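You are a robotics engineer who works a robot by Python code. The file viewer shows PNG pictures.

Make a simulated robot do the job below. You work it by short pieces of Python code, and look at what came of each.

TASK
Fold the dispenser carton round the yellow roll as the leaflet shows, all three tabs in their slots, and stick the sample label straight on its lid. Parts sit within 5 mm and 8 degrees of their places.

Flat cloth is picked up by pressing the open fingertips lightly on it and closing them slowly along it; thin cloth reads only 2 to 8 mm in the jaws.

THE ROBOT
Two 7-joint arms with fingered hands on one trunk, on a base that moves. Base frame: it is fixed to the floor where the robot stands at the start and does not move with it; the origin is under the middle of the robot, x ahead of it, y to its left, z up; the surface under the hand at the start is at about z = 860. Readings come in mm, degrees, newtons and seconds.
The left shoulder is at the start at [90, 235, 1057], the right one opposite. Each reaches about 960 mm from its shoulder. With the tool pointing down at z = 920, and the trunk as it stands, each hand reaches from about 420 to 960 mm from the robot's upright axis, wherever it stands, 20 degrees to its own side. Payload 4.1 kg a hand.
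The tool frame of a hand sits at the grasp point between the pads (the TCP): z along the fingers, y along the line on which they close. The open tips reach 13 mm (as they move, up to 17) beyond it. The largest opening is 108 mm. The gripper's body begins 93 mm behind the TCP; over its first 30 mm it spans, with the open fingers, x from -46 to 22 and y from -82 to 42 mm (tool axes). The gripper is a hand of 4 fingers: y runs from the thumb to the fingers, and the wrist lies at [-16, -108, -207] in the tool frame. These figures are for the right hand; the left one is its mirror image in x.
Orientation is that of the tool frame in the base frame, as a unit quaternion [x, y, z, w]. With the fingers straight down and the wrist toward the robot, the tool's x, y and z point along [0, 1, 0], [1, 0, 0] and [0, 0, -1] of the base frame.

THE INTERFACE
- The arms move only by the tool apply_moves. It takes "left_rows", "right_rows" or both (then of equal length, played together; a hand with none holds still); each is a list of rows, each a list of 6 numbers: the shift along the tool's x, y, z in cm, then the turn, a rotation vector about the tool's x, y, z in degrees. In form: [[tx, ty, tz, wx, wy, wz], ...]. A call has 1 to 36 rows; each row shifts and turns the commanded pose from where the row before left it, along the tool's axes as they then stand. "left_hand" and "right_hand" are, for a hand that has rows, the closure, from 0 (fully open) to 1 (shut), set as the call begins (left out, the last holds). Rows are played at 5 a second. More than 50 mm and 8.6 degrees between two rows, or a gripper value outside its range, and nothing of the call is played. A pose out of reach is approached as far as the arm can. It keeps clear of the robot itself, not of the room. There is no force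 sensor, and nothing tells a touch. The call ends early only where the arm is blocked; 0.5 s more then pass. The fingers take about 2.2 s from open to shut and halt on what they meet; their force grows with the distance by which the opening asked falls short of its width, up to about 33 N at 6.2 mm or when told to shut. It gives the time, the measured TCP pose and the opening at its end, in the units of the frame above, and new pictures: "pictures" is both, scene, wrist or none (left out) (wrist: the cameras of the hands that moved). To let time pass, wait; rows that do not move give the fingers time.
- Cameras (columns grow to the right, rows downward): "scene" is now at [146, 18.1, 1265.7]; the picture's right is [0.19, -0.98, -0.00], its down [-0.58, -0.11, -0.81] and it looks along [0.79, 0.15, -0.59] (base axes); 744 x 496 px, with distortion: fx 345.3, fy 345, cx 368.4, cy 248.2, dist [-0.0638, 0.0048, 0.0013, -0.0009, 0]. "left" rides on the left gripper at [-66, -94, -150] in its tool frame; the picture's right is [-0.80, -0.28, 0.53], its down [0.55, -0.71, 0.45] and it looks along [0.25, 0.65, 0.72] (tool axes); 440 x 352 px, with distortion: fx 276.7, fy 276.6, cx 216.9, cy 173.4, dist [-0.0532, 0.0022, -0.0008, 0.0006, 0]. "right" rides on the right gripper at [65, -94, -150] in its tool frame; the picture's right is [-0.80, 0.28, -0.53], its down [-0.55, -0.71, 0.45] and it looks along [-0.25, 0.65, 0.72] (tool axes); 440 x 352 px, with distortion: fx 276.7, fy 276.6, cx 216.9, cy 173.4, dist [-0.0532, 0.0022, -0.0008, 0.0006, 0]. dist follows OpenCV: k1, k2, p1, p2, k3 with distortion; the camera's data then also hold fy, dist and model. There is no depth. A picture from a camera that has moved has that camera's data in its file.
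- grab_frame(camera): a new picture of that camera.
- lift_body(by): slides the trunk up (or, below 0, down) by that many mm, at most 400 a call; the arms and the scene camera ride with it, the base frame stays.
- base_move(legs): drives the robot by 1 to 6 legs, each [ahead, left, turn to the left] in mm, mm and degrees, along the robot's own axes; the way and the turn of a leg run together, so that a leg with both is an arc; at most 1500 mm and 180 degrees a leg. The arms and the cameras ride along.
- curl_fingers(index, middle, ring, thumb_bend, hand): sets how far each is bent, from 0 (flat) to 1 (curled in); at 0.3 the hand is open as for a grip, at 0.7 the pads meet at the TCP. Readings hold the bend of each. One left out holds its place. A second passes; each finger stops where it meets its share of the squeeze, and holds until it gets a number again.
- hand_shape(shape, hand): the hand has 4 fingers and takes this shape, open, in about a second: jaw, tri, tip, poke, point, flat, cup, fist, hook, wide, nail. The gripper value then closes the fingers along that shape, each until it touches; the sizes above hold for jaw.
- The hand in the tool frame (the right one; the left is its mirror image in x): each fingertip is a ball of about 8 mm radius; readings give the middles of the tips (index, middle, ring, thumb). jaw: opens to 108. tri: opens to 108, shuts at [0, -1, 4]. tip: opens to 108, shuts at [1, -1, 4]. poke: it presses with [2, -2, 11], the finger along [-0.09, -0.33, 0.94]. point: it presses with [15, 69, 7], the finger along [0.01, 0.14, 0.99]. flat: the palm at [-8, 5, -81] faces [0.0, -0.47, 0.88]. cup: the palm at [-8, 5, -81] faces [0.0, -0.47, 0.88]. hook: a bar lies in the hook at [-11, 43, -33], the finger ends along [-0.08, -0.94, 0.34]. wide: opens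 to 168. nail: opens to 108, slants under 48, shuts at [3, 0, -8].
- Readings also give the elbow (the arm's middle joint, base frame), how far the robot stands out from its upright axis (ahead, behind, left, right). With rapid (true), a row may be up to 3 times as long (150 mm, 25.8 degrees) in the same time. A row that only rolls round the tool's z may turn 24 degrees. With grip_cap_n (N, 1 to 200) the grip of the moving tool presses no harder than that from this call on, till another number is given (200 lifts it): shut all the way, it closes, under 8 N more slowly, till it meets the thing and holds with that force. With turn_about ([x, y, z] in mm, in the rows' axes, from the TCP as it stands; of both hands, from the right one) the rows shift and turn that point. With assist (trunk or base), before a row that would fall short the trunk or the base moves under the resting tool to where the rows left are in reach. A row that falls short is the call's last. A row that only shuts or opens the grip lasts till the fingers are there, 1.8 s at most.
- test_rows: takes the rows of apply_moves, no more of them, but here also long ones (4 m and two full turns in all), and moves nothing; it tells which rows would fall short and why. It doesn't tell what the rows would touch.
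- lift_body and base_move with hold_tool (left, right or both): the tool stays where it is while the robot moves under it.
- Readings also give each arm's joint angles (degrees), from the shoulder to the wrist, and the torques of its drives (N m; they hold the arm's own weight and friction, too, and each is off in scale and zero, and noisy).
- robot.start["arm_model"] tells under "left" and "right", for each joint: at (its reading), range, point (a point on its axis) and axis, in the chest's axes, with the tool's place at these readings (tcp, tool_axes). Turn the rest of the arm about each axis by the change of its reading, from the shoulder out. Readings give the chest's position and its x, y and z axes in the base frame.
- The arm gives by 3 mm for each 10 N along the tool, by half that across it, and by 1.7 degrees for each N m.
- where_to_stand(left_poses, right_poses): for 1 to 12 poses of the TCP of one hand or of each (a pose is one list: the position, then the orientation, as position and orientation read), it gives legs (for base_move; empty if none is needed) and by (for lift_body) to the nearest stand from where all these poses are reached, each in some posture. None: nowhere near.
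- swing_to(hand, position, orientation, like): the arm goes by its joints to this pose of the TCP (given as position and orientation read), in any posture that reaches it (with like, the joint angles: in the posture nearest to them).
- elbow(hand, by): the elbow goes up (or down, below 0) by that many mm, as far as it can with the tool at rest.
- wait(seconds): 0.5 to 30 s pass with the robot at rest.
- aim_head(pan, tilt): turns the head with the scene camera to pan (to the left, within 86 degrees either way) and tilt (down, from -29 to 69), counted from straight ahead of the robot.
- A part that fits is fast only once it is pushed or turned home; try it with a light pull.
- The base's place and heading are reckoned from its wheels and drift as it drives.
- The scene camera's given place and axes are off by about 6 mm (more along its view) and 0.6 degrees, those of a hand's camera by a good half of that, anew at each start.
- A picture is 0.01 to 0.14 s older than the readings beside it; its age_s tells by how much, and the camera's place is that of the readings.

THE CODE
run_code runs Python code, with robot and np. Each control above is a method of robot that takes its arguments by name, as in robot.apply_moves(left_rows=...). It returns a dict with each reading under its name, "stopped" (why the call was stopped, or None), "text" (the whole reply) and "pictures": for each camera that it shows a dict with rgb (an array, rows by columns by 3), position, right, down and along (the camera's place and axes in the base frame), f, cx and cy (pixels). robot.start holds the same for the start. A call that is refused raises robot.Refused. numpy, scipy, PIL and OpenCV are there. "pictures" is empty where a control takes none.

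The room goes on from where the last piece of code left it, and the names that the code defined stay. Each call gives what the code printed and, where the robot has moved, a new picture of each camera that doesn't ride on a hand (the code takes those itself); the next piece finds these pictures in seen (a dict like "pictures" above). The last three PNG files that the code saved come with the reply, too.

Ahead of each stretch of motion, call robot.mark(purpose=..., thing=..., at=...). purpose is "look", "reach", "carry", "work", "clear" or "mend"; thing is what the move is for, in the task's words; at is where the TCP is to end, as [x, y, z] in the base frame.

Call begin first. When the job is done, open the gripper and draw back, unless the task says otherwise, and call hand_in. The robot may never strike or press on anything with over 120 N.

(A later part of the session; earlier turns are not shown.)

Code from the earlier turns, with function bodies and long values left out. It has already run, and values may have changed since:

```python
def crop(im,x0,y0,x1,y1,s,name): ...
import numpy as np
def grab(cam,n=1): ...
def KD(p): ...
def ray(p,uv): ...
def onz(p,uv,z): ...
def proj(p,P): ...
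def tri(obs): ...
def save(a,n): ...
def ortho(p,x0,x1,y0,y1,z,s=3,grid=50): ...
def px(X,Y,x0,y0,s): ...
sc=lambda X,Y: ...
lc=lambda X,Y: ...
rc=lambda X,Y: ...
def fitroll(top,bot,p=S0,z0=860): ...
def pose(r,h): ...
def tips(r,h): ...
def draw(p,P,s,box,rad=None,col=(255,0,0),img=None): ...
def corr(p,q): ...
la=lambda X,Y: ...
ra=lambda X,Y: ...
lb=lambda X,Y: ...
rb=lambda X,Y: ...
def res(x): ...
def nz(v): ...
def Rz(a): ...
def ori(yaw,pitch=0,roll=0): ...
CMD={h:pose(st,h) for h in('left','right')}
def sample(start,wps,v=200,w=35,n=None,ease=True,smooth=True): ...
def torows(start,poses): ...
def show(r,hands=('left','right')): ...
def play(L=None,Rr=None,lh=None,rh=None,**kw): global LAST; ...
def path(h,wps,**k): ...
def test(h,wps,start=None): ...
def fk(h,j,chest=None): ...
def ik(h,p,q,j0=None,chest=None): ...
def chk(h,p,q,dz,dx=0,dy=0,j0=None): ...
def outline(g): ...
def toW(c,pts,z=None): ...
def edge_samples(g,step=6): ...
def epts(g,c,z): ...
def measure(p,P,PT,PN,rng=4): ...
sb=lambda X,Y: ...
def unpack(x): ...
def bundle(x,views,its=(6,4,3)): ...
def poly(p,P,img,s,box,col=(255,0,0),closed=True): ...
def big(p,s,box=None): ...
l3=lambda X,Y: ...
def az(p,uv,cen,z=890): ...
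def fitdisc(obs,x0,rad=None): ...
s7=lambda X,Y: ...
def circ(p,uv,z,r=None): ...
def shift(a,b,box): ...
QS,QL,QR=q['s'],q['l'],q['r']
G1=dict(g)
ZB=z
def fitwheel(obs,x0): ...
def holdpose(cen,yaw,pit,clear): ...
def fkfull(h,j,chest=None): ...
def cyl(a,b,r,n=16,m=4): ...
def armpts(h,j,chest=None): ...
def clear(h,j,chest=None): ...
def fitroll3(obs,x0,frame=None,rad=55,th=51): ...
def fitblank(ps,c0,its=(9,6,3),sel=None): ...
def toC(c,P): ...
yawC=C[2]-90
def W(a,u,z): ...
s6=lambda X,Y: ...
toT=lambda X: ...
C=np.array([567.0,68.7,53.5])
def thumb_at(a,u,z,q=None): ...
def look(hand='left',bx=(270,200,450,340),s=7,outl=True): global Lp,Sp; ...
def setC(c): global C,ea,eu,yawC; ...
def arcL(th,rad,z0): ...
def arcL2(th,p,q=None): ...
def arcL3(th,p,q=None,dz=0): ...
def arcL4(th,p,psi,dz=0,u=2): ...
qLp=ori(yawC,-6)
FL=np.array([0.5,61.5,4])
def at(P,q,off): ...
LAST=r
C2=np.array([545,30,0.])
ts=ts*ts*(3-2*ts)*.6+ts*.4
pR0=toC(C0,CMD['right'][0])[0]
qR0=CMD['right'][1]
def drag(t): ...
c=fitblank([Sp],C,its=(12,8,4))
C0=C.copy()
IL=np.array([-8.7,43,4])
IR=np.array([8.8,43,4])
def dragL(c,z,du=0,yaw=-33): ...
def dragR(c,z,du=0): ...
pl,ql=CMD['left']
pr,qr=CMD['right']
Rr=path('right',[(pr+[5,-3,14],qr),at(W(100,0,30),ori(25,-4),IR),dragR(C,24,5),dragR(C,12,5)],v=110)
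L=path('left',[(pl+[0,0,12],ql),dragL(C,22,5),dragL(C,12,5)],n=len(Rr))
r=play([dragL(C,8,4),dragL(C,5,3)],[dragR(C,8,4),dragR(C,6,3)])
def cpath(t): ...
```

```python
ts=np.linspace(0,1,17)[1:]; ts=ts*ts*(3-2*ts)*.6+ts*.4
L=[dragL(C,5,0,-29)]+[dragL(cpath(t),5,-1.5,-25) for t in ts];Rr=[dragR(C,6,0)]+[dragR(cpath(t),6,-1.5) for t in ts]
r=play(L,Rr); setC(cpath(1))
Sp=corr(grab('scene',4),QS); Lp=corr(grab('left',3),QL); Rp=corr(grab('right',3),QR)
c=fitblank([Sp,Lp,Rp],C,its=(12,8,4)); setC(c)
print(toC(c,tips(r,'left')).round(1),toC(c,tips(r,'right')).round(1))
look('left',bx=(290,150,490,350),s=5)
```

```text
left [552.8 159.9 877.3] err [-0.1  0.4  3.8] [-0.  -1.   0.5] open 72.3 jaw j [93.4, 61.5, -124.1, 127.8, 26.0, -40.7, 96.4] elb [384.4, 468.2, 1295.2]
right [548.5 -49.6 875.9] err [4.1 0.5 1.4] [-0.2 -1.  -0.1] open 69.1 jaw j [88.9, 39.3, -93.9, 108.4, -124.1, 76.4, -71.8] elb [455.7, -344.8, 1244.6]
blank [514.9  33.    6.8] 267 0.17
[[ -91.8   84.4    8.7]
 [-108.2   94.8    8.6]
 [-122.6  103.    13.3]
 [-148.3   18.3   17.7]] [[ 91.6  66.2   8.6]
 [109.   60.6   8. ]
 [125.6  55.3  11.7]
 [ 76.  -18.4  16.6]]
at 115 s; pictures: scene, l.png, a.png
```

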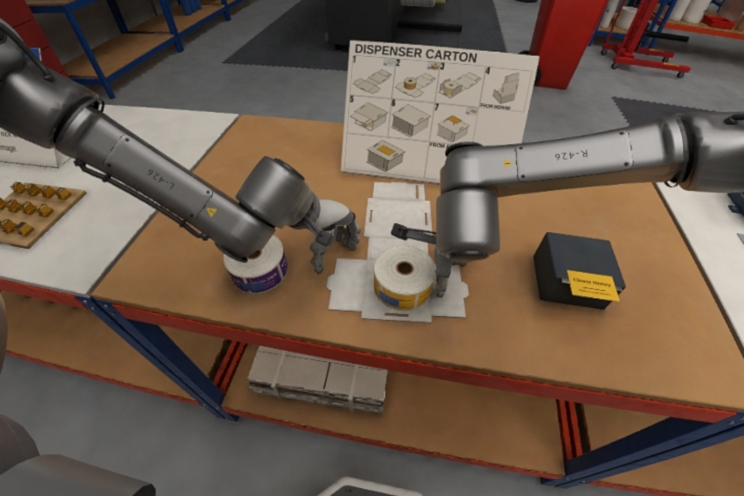

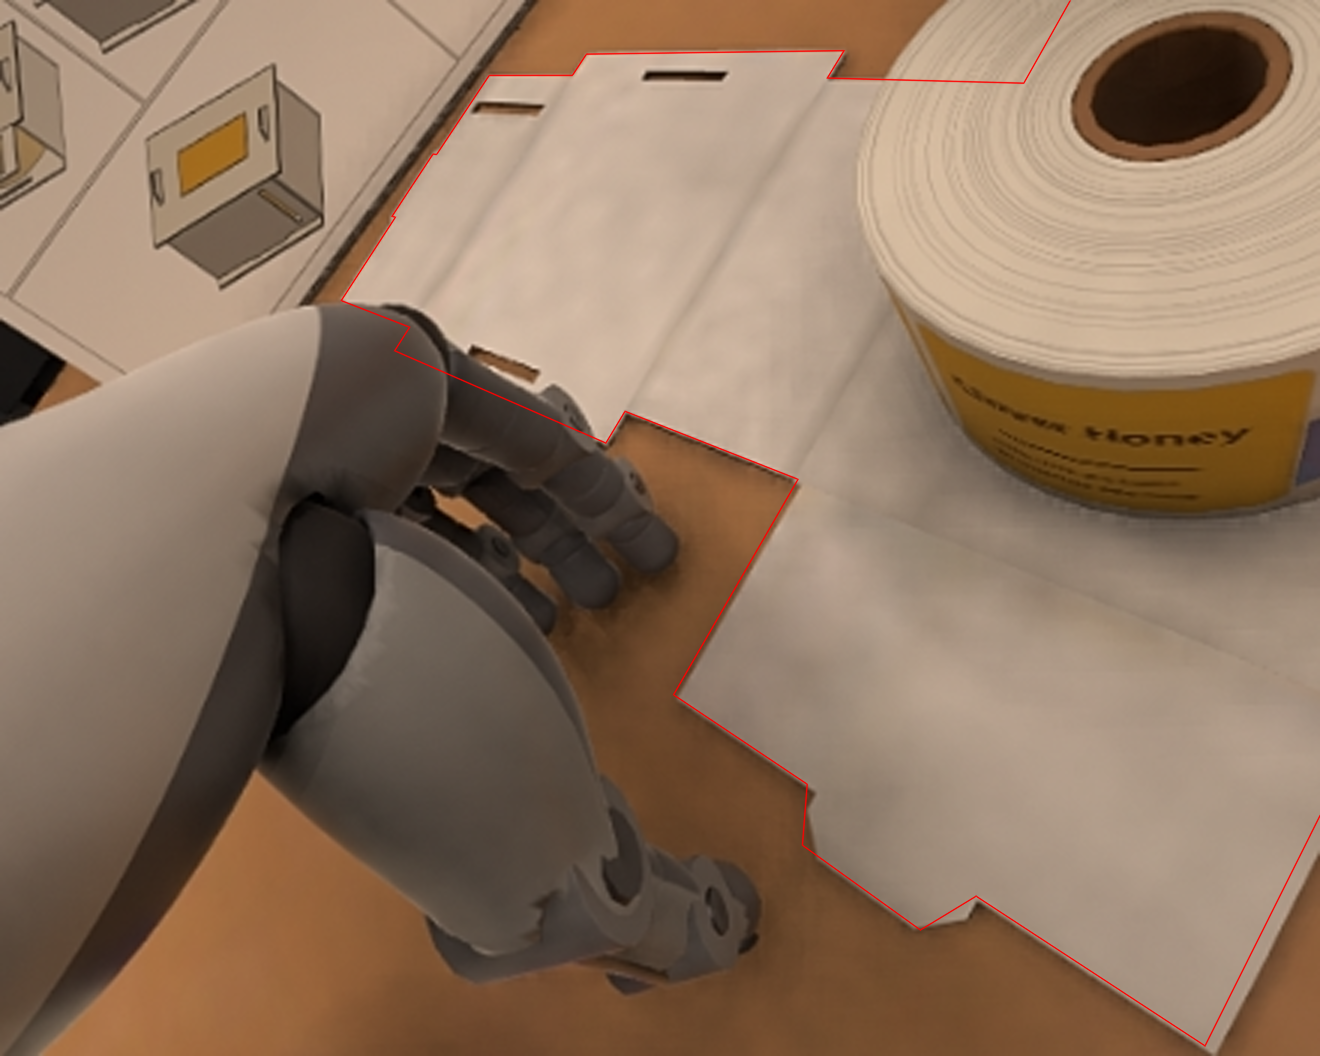

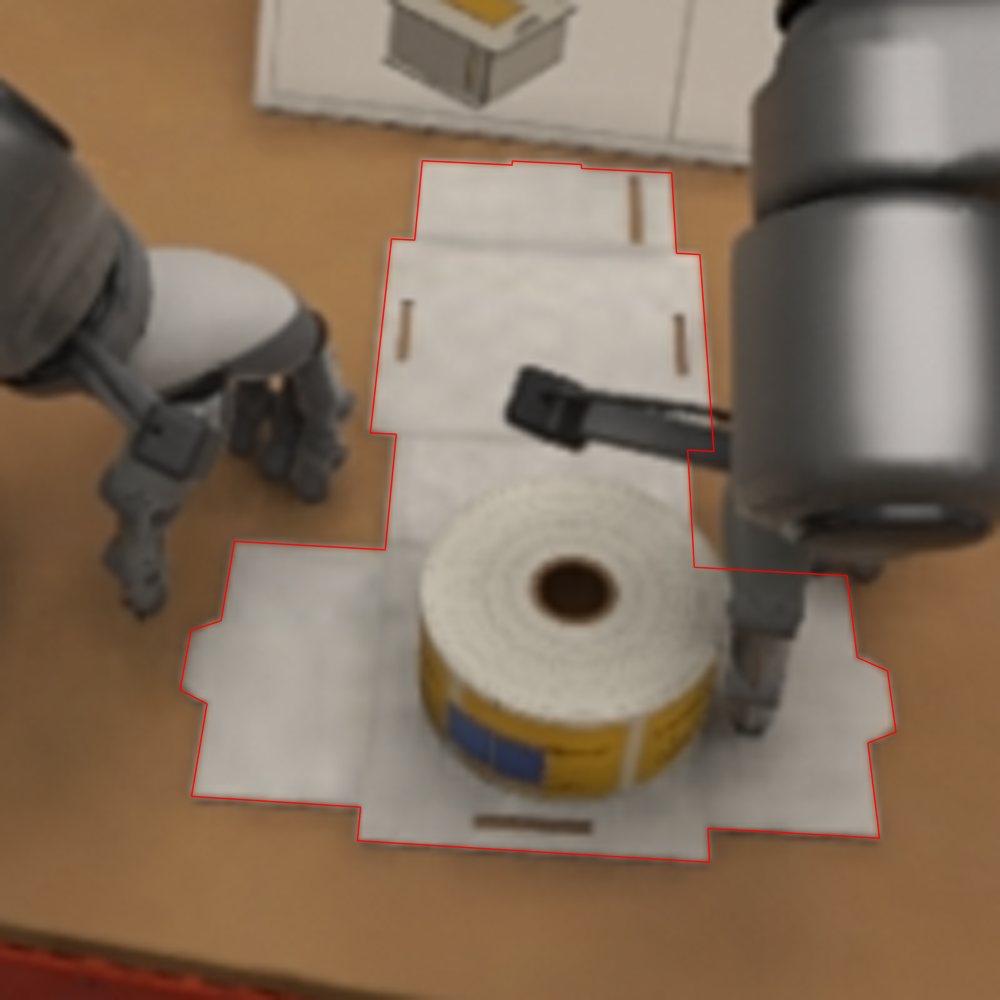

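```python
pl,ql=CMD['left'];pr,qr=CMD['right']
L=path('left',[(pl+[-104,-4,0],ql)],v=60); Rr=path('right',[(pr+[-105,-4,0],qr)],n=len(L))
print(robot.test_rows(left_rows=torows(CMD['left'],L),right_rows=torows(CMD['right'],Rr))['text'][:200])
r=play(L,Rr); setC([420,30,0])
Sp=corr(grab('scene',4),QS); Lp=corr(grab('left',3),QL); Rp=corr(grab('right',3),QR)
c=fitblank([Sp,Lp,Rp],C,its=(12,8,4)); setC(c)
print(toC(c,tips(r,'left')).round(1),toC(c,tips(r,'right')).round(1))
look('left',bx=(280,190,500,400),s=5)
```

```text
every row is in reach
left fingertips at the last pose, as now bent (base frame): [[483.0, 129.0, 864.0], [492.0, 146.0, 864.0], [498.0, 161.0, 868.0], [411.0, 177.0, 875.0]]
right fingertips at the l
left [450.5 154.2 877.4] err [ 1.6 -1.3  3.9] [-0.3 -1.3  0.7] open 69.3 jaw j [87.7, 64.7, -125.3, 143.6, 13.5, -55.2, 103.9] elb [367.8, 495.0, 1274.2]
right [442.9 -54.  877.2] err [3.5 0.1 2.7] [-0.2 -1.  -0.3] open 69.1 jaw j [88.2, 36.5, -94.1, 125.4, -126.9, 87.9, -55.3] elb [460.6, -331.8, 1235.1]
blank [424.6  39.5  -2.3] 198 0.24
[[ -92.5   58.2   10.3]
 [-108.8   64.    10.3]
 [-124.7   71.    13.6]
 [-136.5  -16.7   17.6]] [[ 91.8  66.6   9.4]
 [109.5  61.3   9.3]
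 [127.   59.4  13. ]
 [ 89.4 -21.1  17.9]]
at 117 s; pictures: scene, l.png, a.png
```

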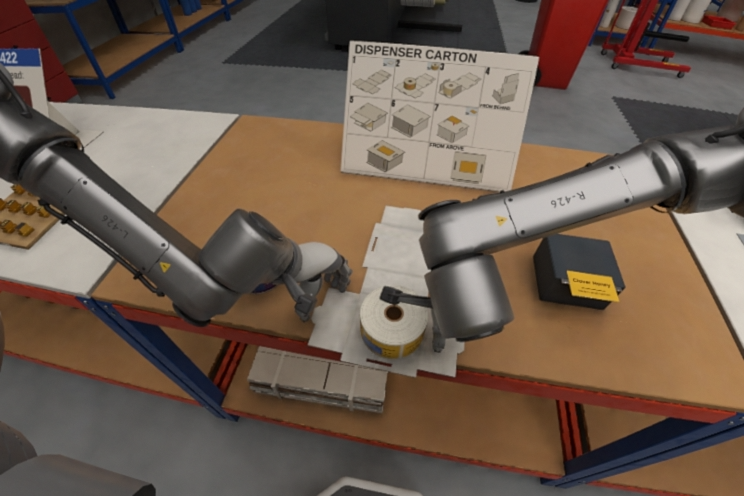

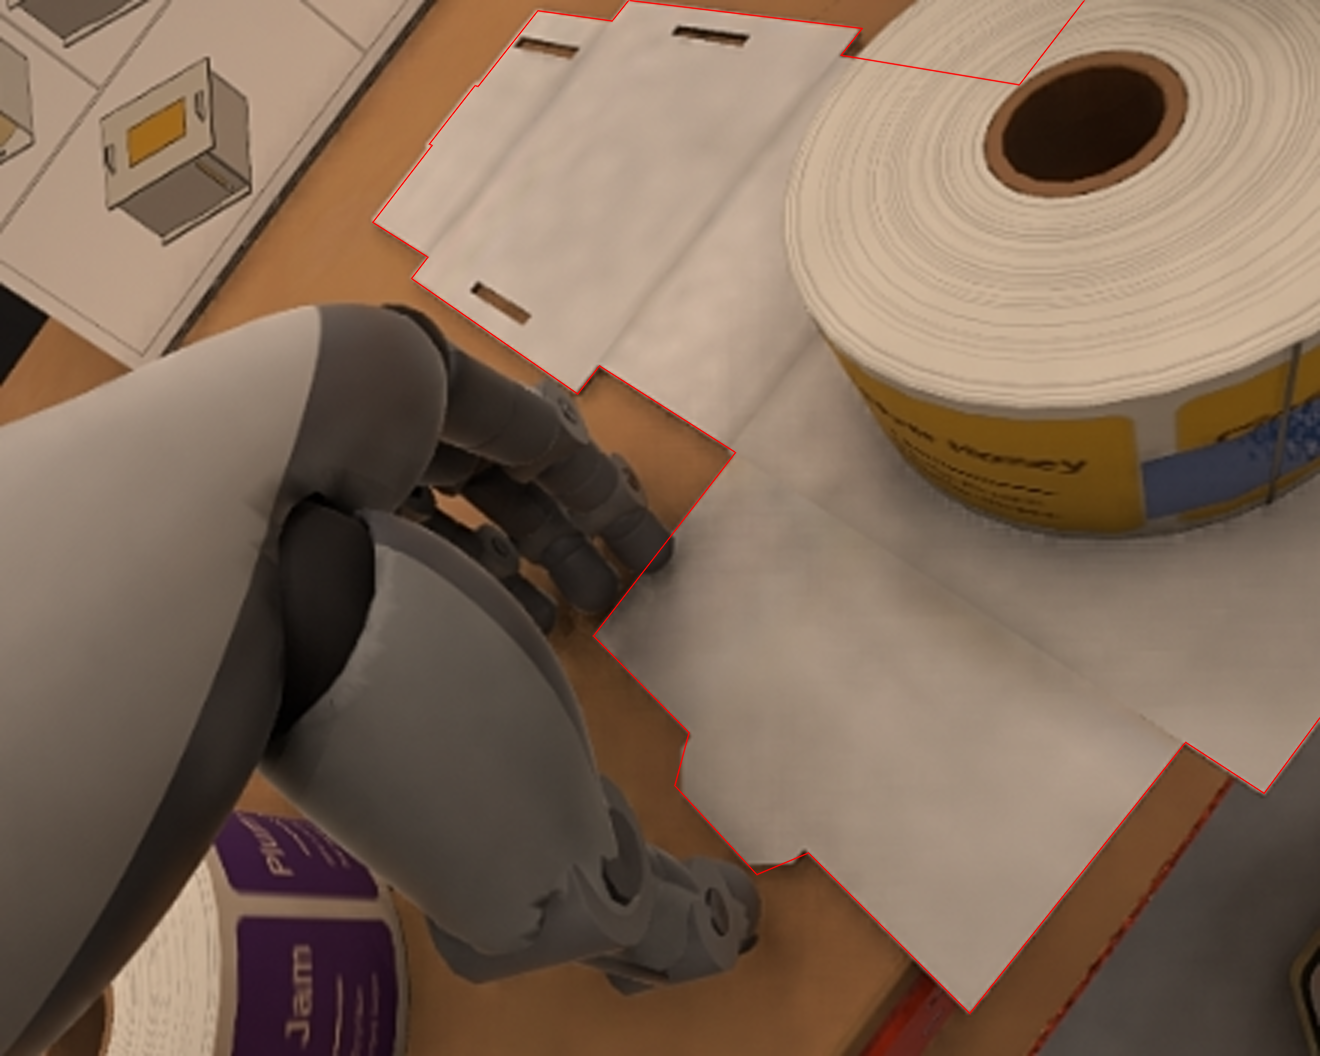

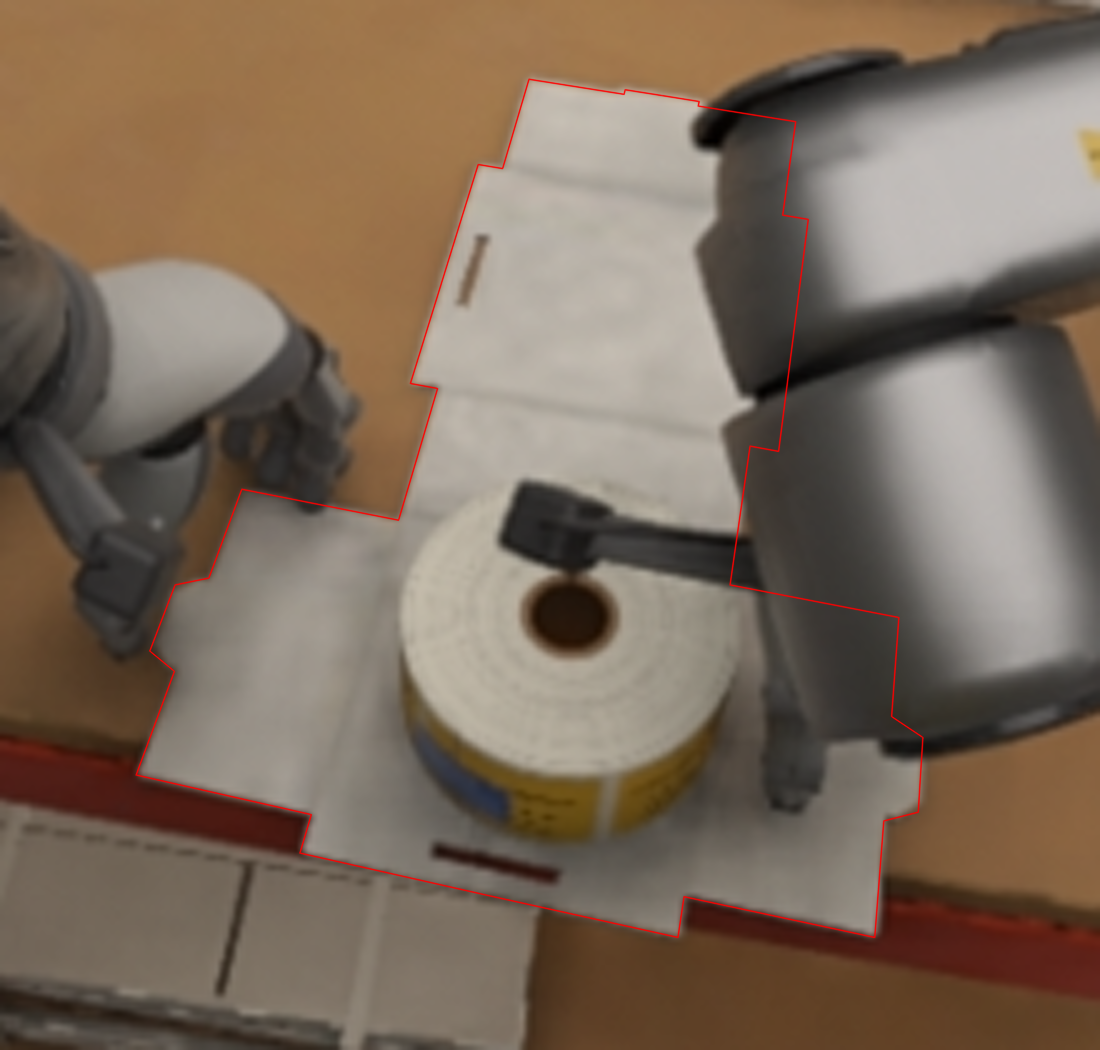

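```python
pl,ql=CMD['left']
r=play(path('left',[(pl+[11,0,0],ql),(pl+[10,0,-1],ql),(pl+[-5,0,-1.5],ql)],v=25)); print(tips(r,'left')[0].round(1))
Sp=corr(grab('scene',4),QS); Lp=corr(grab('left',3),QL); Rp=corr(grab('right',3),QR)
c=fitblank([Sp,Lp,Rp],C,its=(8,4)); setC(c); print(W(-121,-58.6,0),W(121,-58.6,0))
robot.mark(purpose="reach",thing="carton's left side wall",at=[385,140,880])
pl,ql=CMD['left'];pr,qr=CMD['right']
r=play(path('left',[(pl+[4,6,12],ql),(pl+[4,12,40],ql)],v=90),path('right',[(pr+[4,-4,12],qr),(pr+[4,-22,40],qr)],v=90))
r=robot.base_move(legs=[[-130,0,0]]); LAST=r; print(r['stopped'],r['robot x, y, heading'],r['chest position'])
for h in('left','right'): CMD[h]=pose(r,h)
show(r)
Sp=corr(grab('scene',4),QS); Lp=corr(grab('left',3),QL); Rp=corr(grab('right',3),QR)
for p in(Sp,Lp,Rp): fitblank([p],C,its=(8,4))
look('left',bx=(300,130,520,340),s=5)
```

```text
left [446.4 154.9 877.2] err [ 2.5 -0.6  5.2] [-0.3 -1.5  0.7] open 72.5 jaw j [86.9, 64.7, -124.8, 144.1, 12.9, -56.3, 103.9] elb [362.7, 496.3, 1266.6]
[484.8 130.  868.3]
blank [425.6  38.3  -2.1] 200 0.39
[371.45546511 161.31860611 860.        ] [362.69437593 -80.52275371 860.        ]
left [447.8 166.5 912.1] err [-0.1 -1.   0.1] [ 0.2 -0.2  0.5] open 69.3 jaw j [109.8, 61.9, -146.6, 144.6, 8.0, -44.2, 118.0] elb [365.0, 455.8, 1371.9]
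right [445.8 -76.7 912.8] err [ 2.4 -0.6 -1.7] [ 0.1 -0.4 -0.1] open 68.2 jaw j [91.4, 43.0, -92.2, 128.7, -122.1, 86.5, -58.7] elb [450.6, -359.4, 1267.9]
None [-132.8, 1.2, 0.2] [-127.6, 0.9, 1199.9]
left [316.8 167.2 910. ] err [0. 0. 0.] [0. 0. 0.] open 69.4 jaw j [109.7, 61.9, -146.5, 144.5, 8.0, -44.2, 117.9] elb [236.0, 455.2, 1374.4]
right [315.1 -77.8 912.1] err [0. 0. 0.] [0. 0. 0.] open 68.2 jaw j [91.4, 42.9, -92.2, 128.6, -122.2, 86.5, -58.7] elb [317.2, -363.7, 1269.1]
blank [422.   37.9  -0.6] 150 0.13
blank [422.8  39.3  -0.6] 96 0.13
blank [ 4.238e+02  3.740e+01 -3.000e-01] 61 0.12
at 123 s; pictures: scene, l.png, a.png
```

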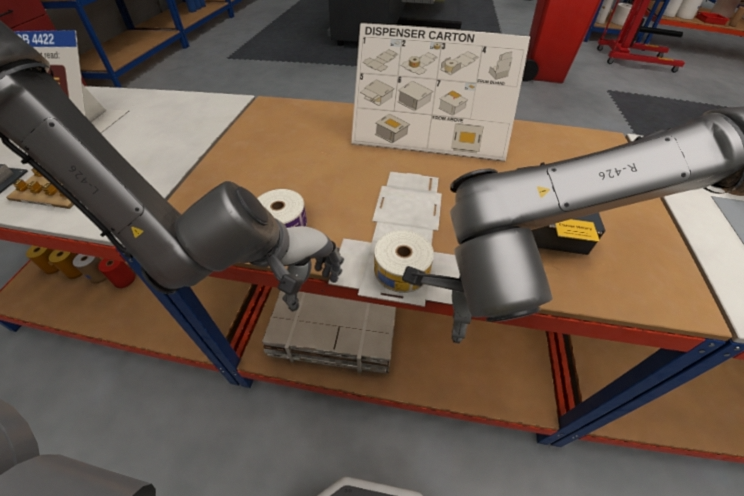

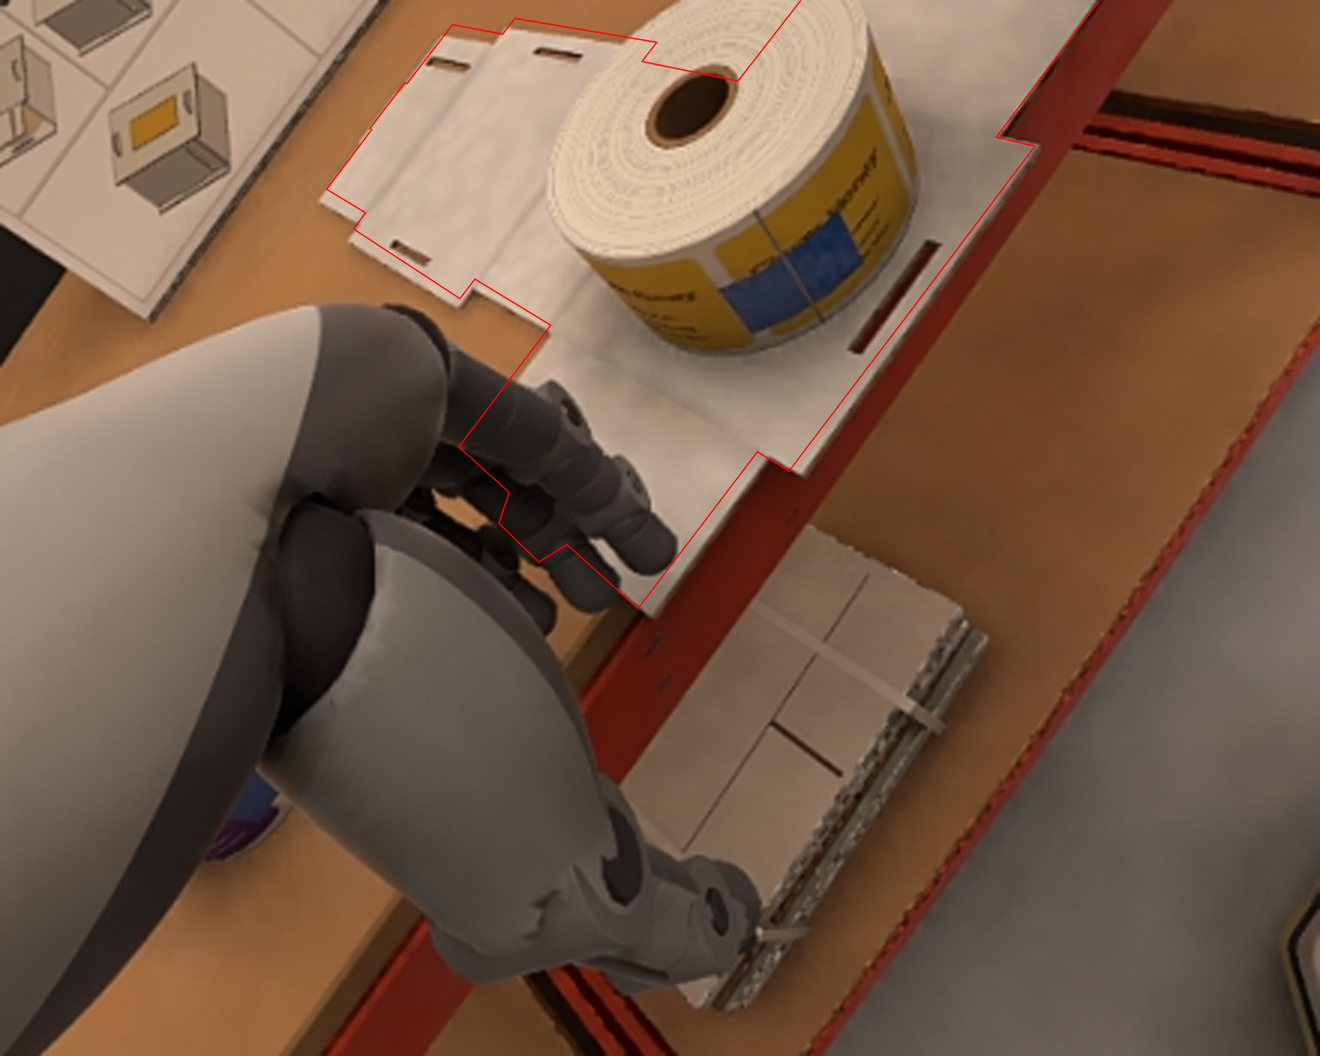

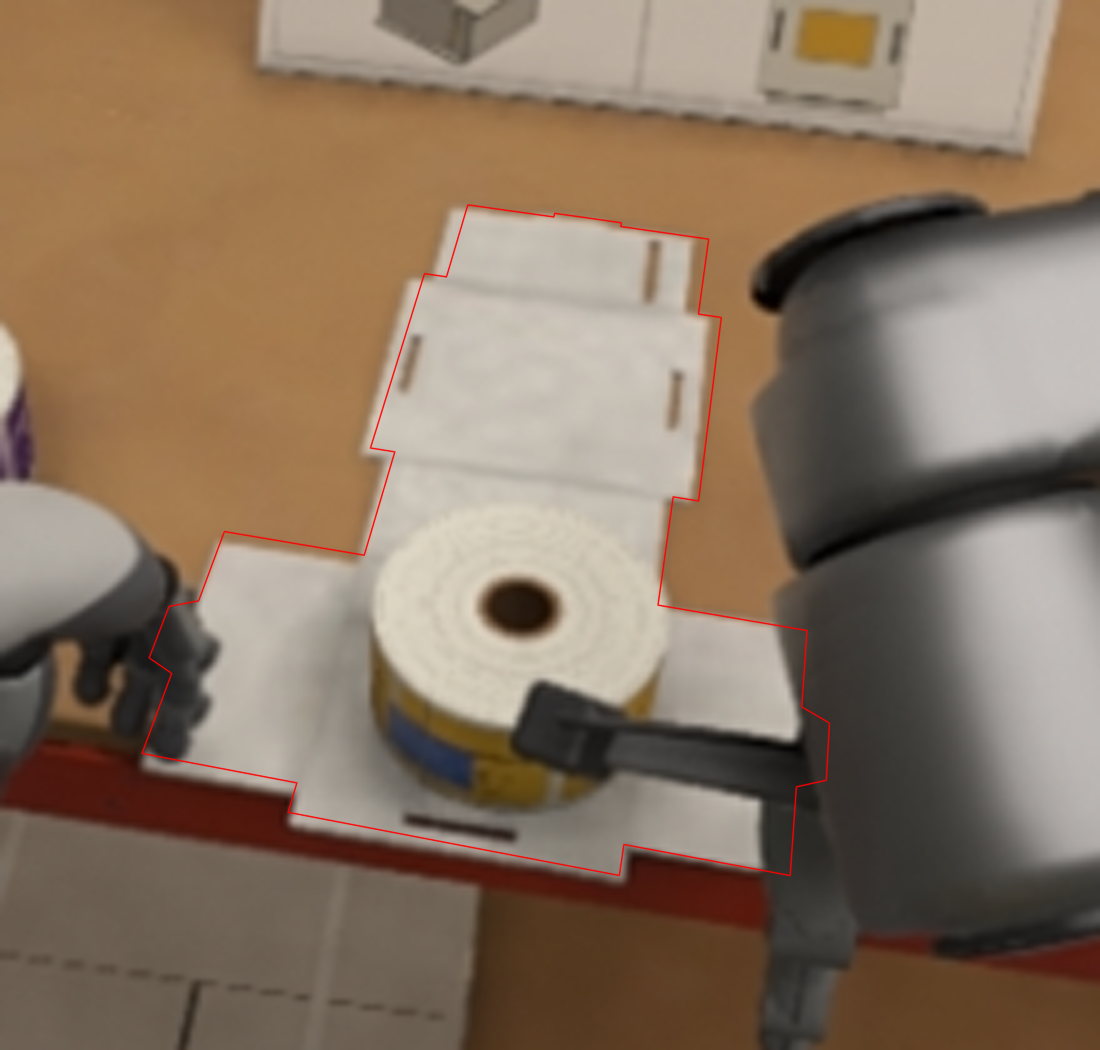

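```python
setC([422.6,38.3,-0.6])
save(ortho(Sp,340,440,-150,230,860,s=4,grid=10),'a.png')
THL=np.array([3,-33,3.]);THR=np.array([-3,-33,3.])
def flapT(s,th,rad=46,u=-51,dz=0,yaw=35,pit=45):
    "thumb under/outside the side flap; s=-1 left, +1 right"
    t=np.radians(th); a=61+rad*np.cos(t)+9*np.sin(t); z=1.5+rad*np.sin(t)-9*np.cos(t)+dz
    return at(W(s*a,u,z),ori(C[2]+s*yaw,pit),THL if s<0 else THR)
for h,s in(('left',-1),('right',1)):
    wp=[flapT(s,0,u=-85,dz=-4),flapT(s,0,dz=-4),flapT(s,45,u=-46),flapT(s,95,u=-46)]
    test(h,wp); j=None
    for p_,q_ in wp:
        j,e=ik(h,p_,q_,j0=j); print(h,round(e,1),j.round(),clear(h,j))
    if s>0:
        j=np.array([40,60,-60,120,10,-45,50.])
        for p_,q_ in wp:
            j,e=ik(h,p_,q_,j0=j); print('alt',round(e,1),j.round(),clear(h,j))
```

```text
every row is in reach
left fingertips at the last pose, as now bent (base frame): [[413.0, 63.0, 964.0], [424.0, 79.0, 964.0], [432.0, 94.0, 966.0], [371.0, 110.0, 903.0]]
left 0.0 [  79.   55. -143.  121.  -64.  -77.  147.] {'fore': (133, 194), 'j6': (113, 185), 'j7': (108, 169), 'elb': (300, 302), 'cam': (184, 269)}
left 0.0 [  81.   55. -142.  117.  -63.  -74.  151.] {'fore': (101, 164), 'j6': (80, 149), 'j7': (79, 136), 'elb': (306, 309), 'cam': (151, 237)}
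left 0.0 [  86.   58. -142.  122.  -60.  -71.  150.] {'fore': (119, 162), 'j6': (93, 145), 'j7': (100, 141), 'elb': (335, 343), 'cam': (160, 236)}
left 0.0 [  88.   55. -140.  125.  -55.  -73.  145.] {'fore': (130, 168), 'j6': (105, 148), 'j7': (116, 160), 'elb': (333, 341), 'cam': (171, 253)}
right hand would fall short: row 1, 2, 3, 4 (row 1: the arm would meet the robot's body; short by 25.0 mm and 28.0 degrees; another posture of the arm reaches the last pose; with assist the robot looks for a place from which the rows are in reach)
right fingertips at the last pose, as now bent (base frame): [[412.0, 15.0, 961.0], [422.0, 0.0, 961.0], [430.0, -16.0, 965.0], [369.0, -30.0, 902.0]]
right 0.0 [  -0.   34.  -25.  129. -163.   28. -165.] {'fore': (154, 541), 'j6': (136, 484), 'j7': (112, 431), 'elb': (339, 791), 'cam': (187, 435)}
right 0.0 [   5.   35.  -26.  124. -161.   28. -164.] {'fore': (125, 525), 'j6': (111, 464), 'j7': (83, 413), 'elb': (307, 772), 'cam': (154, 414)}
right 0.0 [   8.   34.  -24.  128. -160.   35. -164.] {'fore': (147, 518), 'j6': (140, 459), 'j7': (103, 408), 'elb': (287, 753), 'cam': (162, 406)}
right 0.0 [  11.   28.  -25.  130. -163.   42. -164.] {'fore': (162, 488), 'j6': (157, 434), 'j7': (118, 382), 'elb': (265, 712), 'cam': (172, 380)}
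alt 0.0 [ -1.  33. -47. 127. -29. -28.  49.] {'fore': (197, 519), 'j6': (172, 482), 'j7': (112, 431), 'elb': (346, 801), 'cam': (187, 435)}
alt 0.0 [  3.  33. -46. 123. -25. -27.  50.] {'fore': (163, 500), 'j6': (144, 461), 'j7': (83, 413), 'elb': (314, 780), 'cam': (154, 414)}
alt 0.0 [  8.  34. -48. 128. -22. -35.  50.] {'fore': (165, 487), 'j6': (159, 452), 'j7': (103, 408), 'elb': (281, 768), 'cam': (162, 406)}
alt 0.0 [ 13.  30. -51. 129. -22. -42.  49.] {'fore': (172, 455), 'j6': (170, 425), 'j7': (118, 382), 'elb': (252, 732), 'cam': (172, 380)}
at 123 s; pictures: scene, a.png
```

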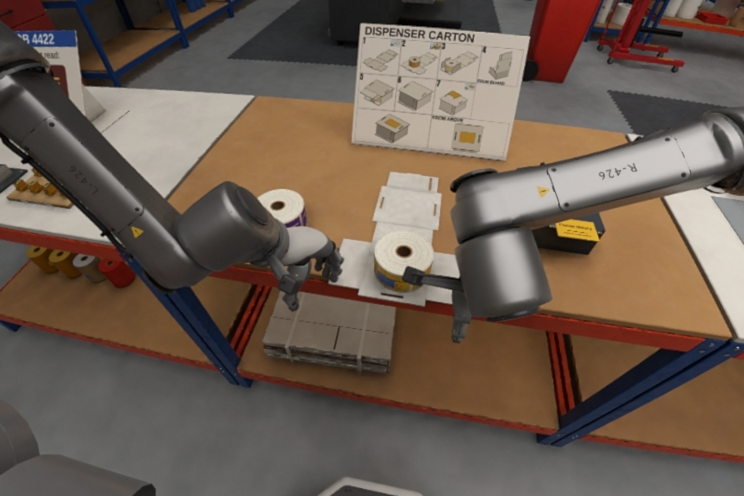

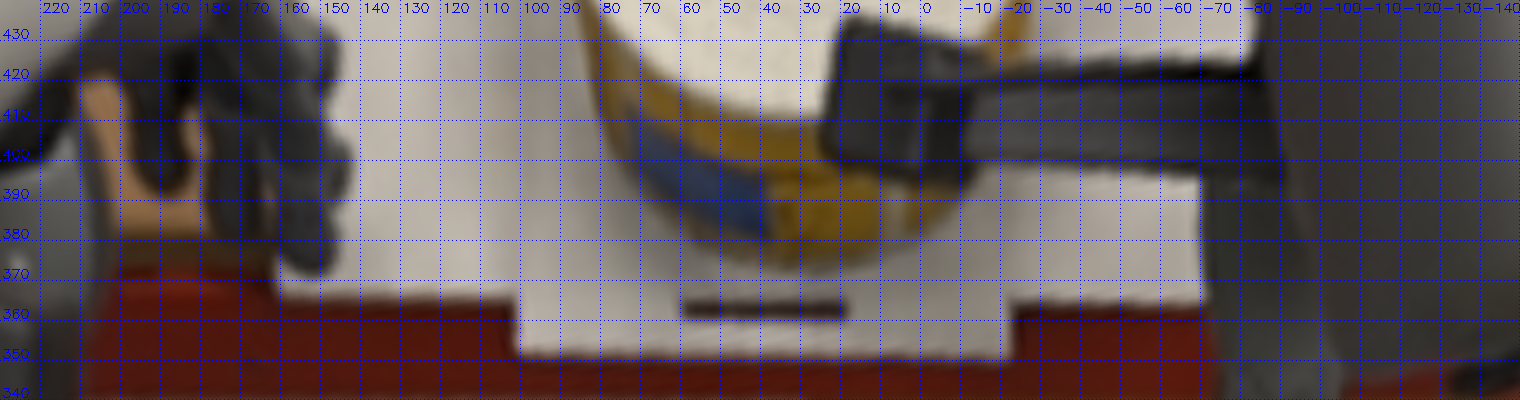

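```python
def handpts(h,p,q):
    m=1 if h=='right' else -1
    P=np.array([[x*m,y,z] for x,y,z in [(9,50,12),(-28,50,8),(-5,-50,10),(15,60,-40),(-45,55,-40),(25,42,-93),(-51,42,-93),(20,-70,-50),(-30,-82,-100),(65,-94,-150),(85,-110,-170)]])
    return p+q.apply(P)
def swingcheck(h,j1,n=11):
    j0=np.array(LAST[h+'_joint angles'])
    for t in np.linspace(0,1,n):
        j=j0+(j1-j0)*t; p,q,_,_=fkfull(h,j); H=handpts(h,p,q)
        print(round(t,1),p.round(),'hand x<=',H[:,0].max().round(),'y<=',H[:,1].max().round(),'z>=',H[:,2].min().round(),{k:v[0] for k,v in clear(h,j).items()})
pS,qS=flapT(1,0,u=-105,dz=25,rad=70)
jS,e=ik('right',pS,qS,j0=np.array([25,55,-60,130,-25,-30,60.])); print(pS,jS.round(),e)
swingcheck('right',jS)
```

```text
[332.04235298 -77.13317938 902.95584412] [  3.  45. -52. 132. -38. -32.  68.] 0.001940681275062244
0.0 [311. -77. 916.] hand x<= 377.0 y<= 25.0 z>= 899.0 {'fore': 279, 'j6': 271, 'j7': 212, 'elb': 341, 'cam': 224}
0.1 [236. -28. 890.] hand x<= 314.0 y<= 23.0 z>= 855.0 {'fore': 252, 'j6': 248, 'j7': 200, 'elb': 289, 'cam': 229}
0.2 [173.  21. 899.] hand x<= 257.0 y<= 42.0 z>= 851.0 {'fore': 228, 'j6': 213, 'j7': 202, 'elb': 237, 'cam': 226}
0.3 [136.  63. 932.] hand x<= 274.0 y<= 83.0 z>= 881.0 {'fore': 207, 'j6': 185, 'j7': 217, 'elb': 192, 'cam': 212}
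0.4 [129.  93. 975.] hand x<= 280.0 y<= 106.0 z>= 914.0 {'fore': 179, 'j6': 168, 'j7': 232, 'elb': 164, 'cam': 191}
0.5 [ 150.  106. 1014.] hand x<= 267.0 y<= 127.0 z>= 955.0 {'fore': 163, 'j6': 164, 'j7': 235, 'elb': 164, 'cam': 172}
0.6 [ 192.  100. 1037.] hand x<= 238.0 y<= 134.0 z>= 963.0 {'fore': 164, 'j6': 153, 'j7': 226, 'elb': 177, 'cam': 166}
0.7 [ 242.   76. 1037.] hand x<= 286.0 y<= 119.0 z>= 937.0 {'fore': 165, 'j6': 143, 'j7': 216, 'elb': 191, 'cam': 177}
0.8 [ 289.   36. 1012.] hand x<= 317.0 y<= 83.0 z>= 929.0 {'fore': 172, 'j6': 153, 'j7': 190, 'elb': 224, 'cam': 195}
0.9 [321. -16. 965.] hand x<= 352.0 y<= 27.0 z>= 924.0 {'fore': 187, 'j6': 178, 'j7': 162, 'elb': 271, 'cam': 210}
1.0 [332. -77. 903.] hand x<= 382.0 y<= -45.0 z>= 861.0 {'fore': 210, 'j6': 203, 'j7': 144, 'elb': 323, 'cam': 214}
at 123 s; pictures: none, as the robot has not moved
```

```python
robot.mark(purpose="reach",thing="carton's side walls",at=[float(v) for v in flapT(-1,0,dz=-4)[0]])
r=play(path('left',[flapT(-1,0,u=-90,dz=0,rad=60)],v=120,w=35),lh=1-50/108,grip_cap_n=33)
pS,qS=flapT(1,0,u=-115,dz=25,rad=70)
try:
    r=robot.swing_to(hand="right",position=[float(v) for v in pS],orientation=[float(v) for v in qS.as_quat()],like=[float(v) for v in jS]); LAST=r; CMD['right']=(pS,qS); show(r)
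except robot.Refused as e: print('refused',e)
```

```text
left [348.1 145.3 879.1] err [-1.3 -0.1  1.1] [-0.1 -0.   0.1] open 50.5 jaw j [60.3, 68.7, -118.7, 123.2, -70.7, -59.6, 138.2] elb [174.7, 547.2, 1159.1]
left [348.1 145.6 880.4] err [-1.3  0.2  2.4] [-0.1  0.1  0.1] open 50.5 jaw j [60.5, 68.8, -118.7, 123.2, -70.4, -59.4, 138.2] elb [174.7, 547.2, 1159.1]
right [321.6 -77.2 903.1] err [-0.4 -0.2  0.1] [ 0.1  0.1 -0.1] open 68.2 jaw j [6.5, 49.3, -57.6, 133.0, -45.2, -35.5, 77.0] elb [-5.4, -512.5, 929.3]
at 129 s; pictures: scene
```

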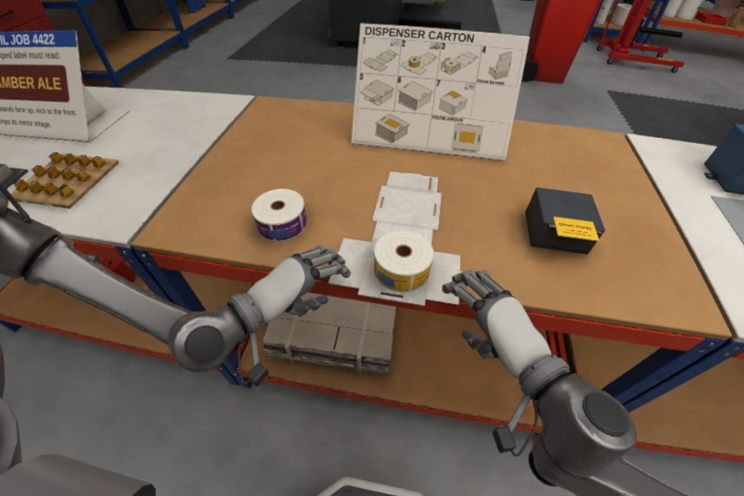

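```python
S10=corr(grab('scene',6),QS)
L=path('left',[flapT(-1,0,u=-70,dz=-5,rad=48),flapT(-1,0,u=-51.5,dz=-5)],n=7); Rr=path('right',[flapT(1,0,u=-76,dz=-5,rad=50),flapT(1,0,u=-52.5,dz=-5)],n=7)
r=play(L,Rr,rh=1-50/108,grip_cap_n=33); print(toC(C,tips(r,'left')).round(1),toC(C,tips(r,'right')).round(1))
robot.mark(purpose="work",thing="carton's side walls",at=[float(v) for v in flapT(-1,90)[0]])
L=path('left',[flapT(-1,12,u=-51.5),flapT(-1,24,u=-48),flapT(-1,35,u=-45)],n=6); Rr=path('right',[flapT(1,12,u=-52),flapT(1,24,u=-48),flapT(1,35,u=-45)],n=6)
r=play(L,Rr); print(toC(C,tips(r,'left'))[3].round(1),toC(C,tips(r,'right'))[3].round(1))
def look2(bx=(310,150,510,340),s=5,outl=False):
    global Lp,Rp,Sp
    Lp=corr(grab('left',3),QL);Rp=corr(grab('right',3),QR);Sp=corr(grab('scene',4),QS)
    save(np.hstack([big(Lp,2),big(Rp,2)]),'l.png'); im=big(Sp,s,bx)
    if outl: im=poly(Sp,toW(C,outline(G1),ZB),im,s,bx)
    save(im,'a.png')
look2(outl=True)
```

```text
left [386.4 130.9 874.3] err [-1.3 -0.1  1.3] [-0.1  0.1  0.1] open 50.6 jaw j [62.4, 65.2, -116.6, 118.2, -67.3, -56.9, 140.2] elb [194.3, 534.5, 1156.1]
right [384.5 -54.6 873. ] err [-0.3 -0.9  0. ] [-0.   0.  -0.1] open 48.7 jaw j [12.6, 43.1, -56.6, 120.9, -43.4, -31.0, 78.8] elb [37.8, -479.7, 912.5]
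[[ -70.6  -20.9   34.8]
 [ -85.6  -10.7   34. ]
 [-101.    -1.9   37. ]
 [-107.1  -53.2  -11. ]] [[ 72.1 -20.2  31.9]
 [ 85.8 -11.1  33.4]
 [102.7  -3.2  35.6]
 [108.3 -52.8 -12.1]]
left [392.7 128.1 908.8] err [-1.5  0.3  2.8] [-0.1  0.1  0.1] open 50.6 jaw j [65.6, 67.7, -115.9, 122.2, -63.9, -55.2, 138.1] elb [194.1, 535.0, 1178.0]
right [392.8 -48.9 905.6] err [ 0.5  1.7 -0.4] [ 0.   0.1 -0.4] open 48.9 jaw j [17.9, 45.3, -59.3, 125.0, -38.1, -36.6, 77.4] elb [65.3, -486.5, 933.6]
[-105.2  -47.6   22.9] [102.4 -44.7  20.5]
at 132 s; pictures: scene, l.png, a.png
```

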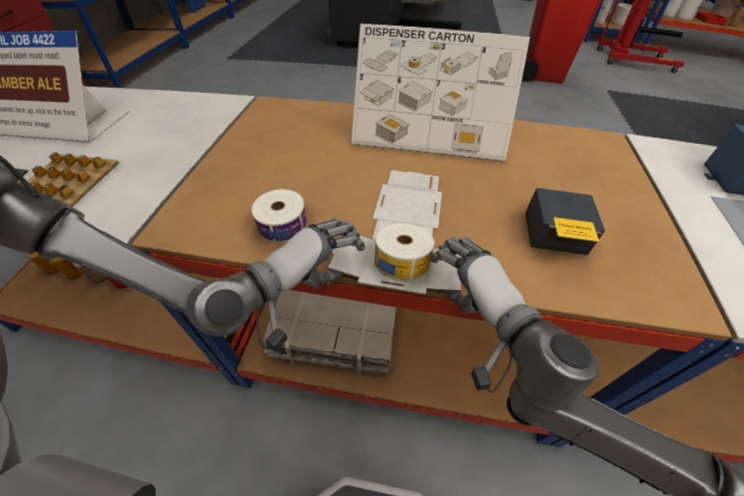

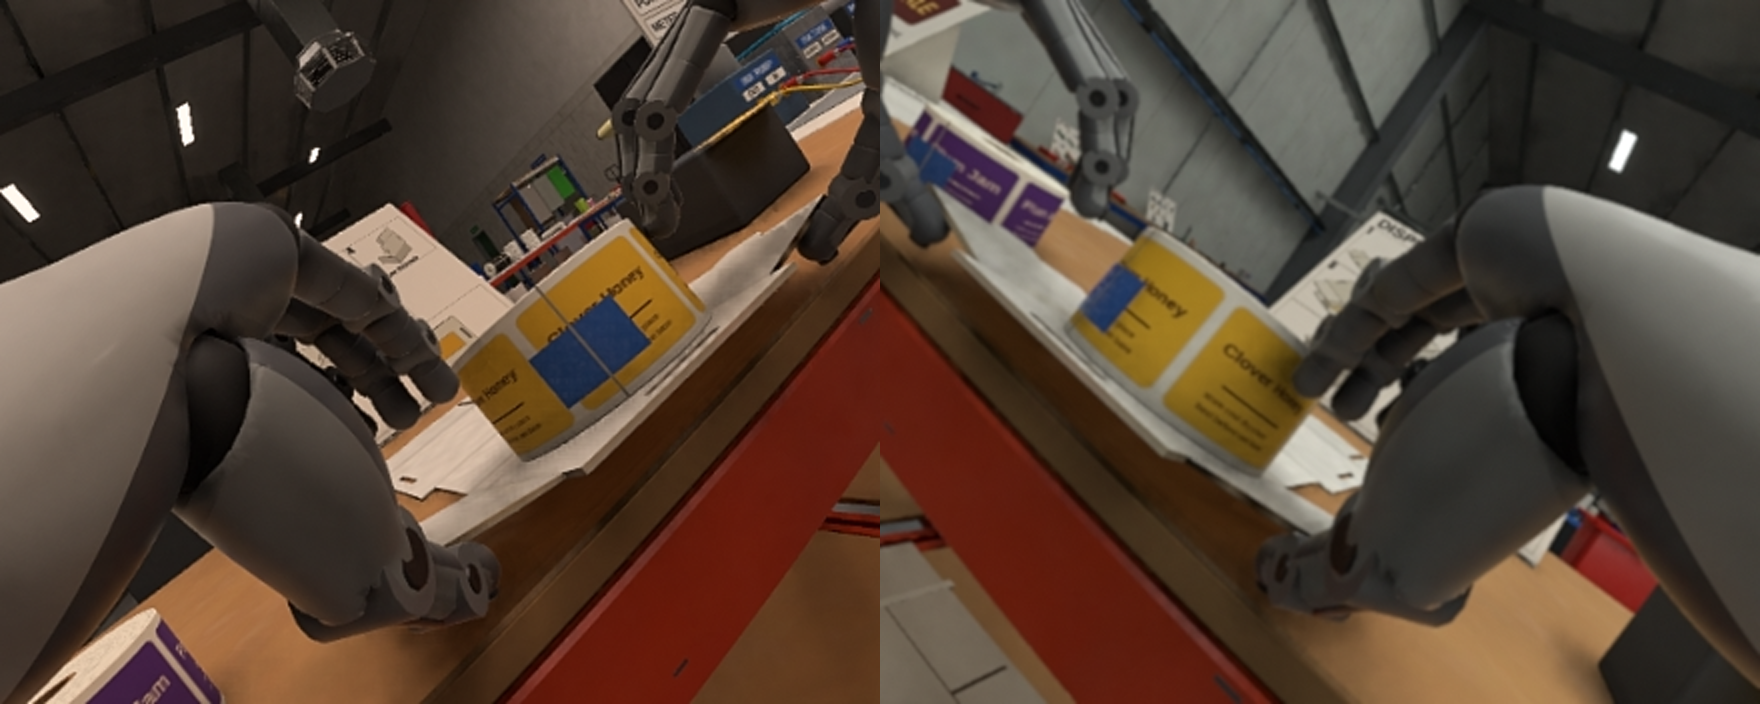

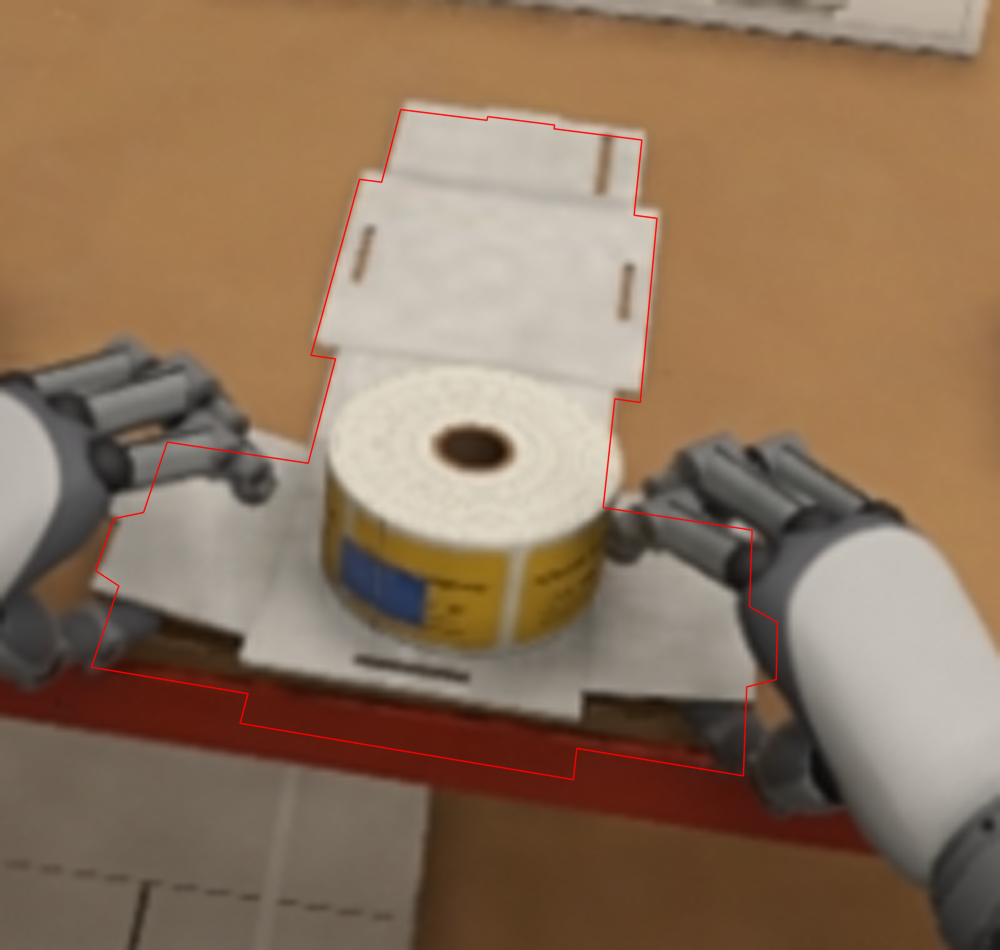

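```python
robot.mark(purpose="reach",thing="yellow roll (hold the base down)",at=[float(v) for v in W(45,-20,67)])
FR=np.array([0,32,4.]); qH=ori(C[2]+45,-6)
Rr=path('right',[flapT(1,14,u=-50),flapT(1,8,u=-62),flapT(1,10,u=-85,rad=52)],v=45)
L=path('left',[flapT(-1,33,u=-36)],n=len(Rr))
wp=[at(W(60,-45,85),ori(C[2]+40,22),FR),at(W(24,4,82),qH,FR)]
test('right',wp+[at(W(24,4,58),qH,FR)],start=Rr[-1])
Rr+=sample(Rr[-1],wp,v=120,w=35)
r=play(L,Rr); print(toC(C,tips(r,'right')).round(1))
look2(outl=True)
```

```text
every row is in reach
right fingertips at the last pose, as now bent (base frame): [[461.0, 29.0, 936.0], [473.0, 18.0, 937.0], [486.0, 6.0, 941.0], [422.0, -23.0, 945.0]]
left [401.9 127.2 905.9] err [-1.3 -1.2  1.4] [-0.1  0.1 -0.1] open 49.4 jaw j [66.2, 67.0, -116.0, 120.4, -64.1, -54.7, 139.6] elb [199.0, 536.7, 1178.4]
right [403.6  -6.4 949.5] err [-0.3  1.3  0.2] [-0.1  0.2  0.2] open 48.5 jaw j [70.2, 45.5, -73.5, 127.9, 53.2, -70.0, 55.6] elb [290.6, -416.1, 1157.2]
[[ 17.5  -2.2  81.1]
 [ 28.4  10.1  82.3]
 [ 41.5  23.   86.1]
 [ 70.6 -39.4  90.5]]
at 136 s; pictures: scene, l.png, a.png
```

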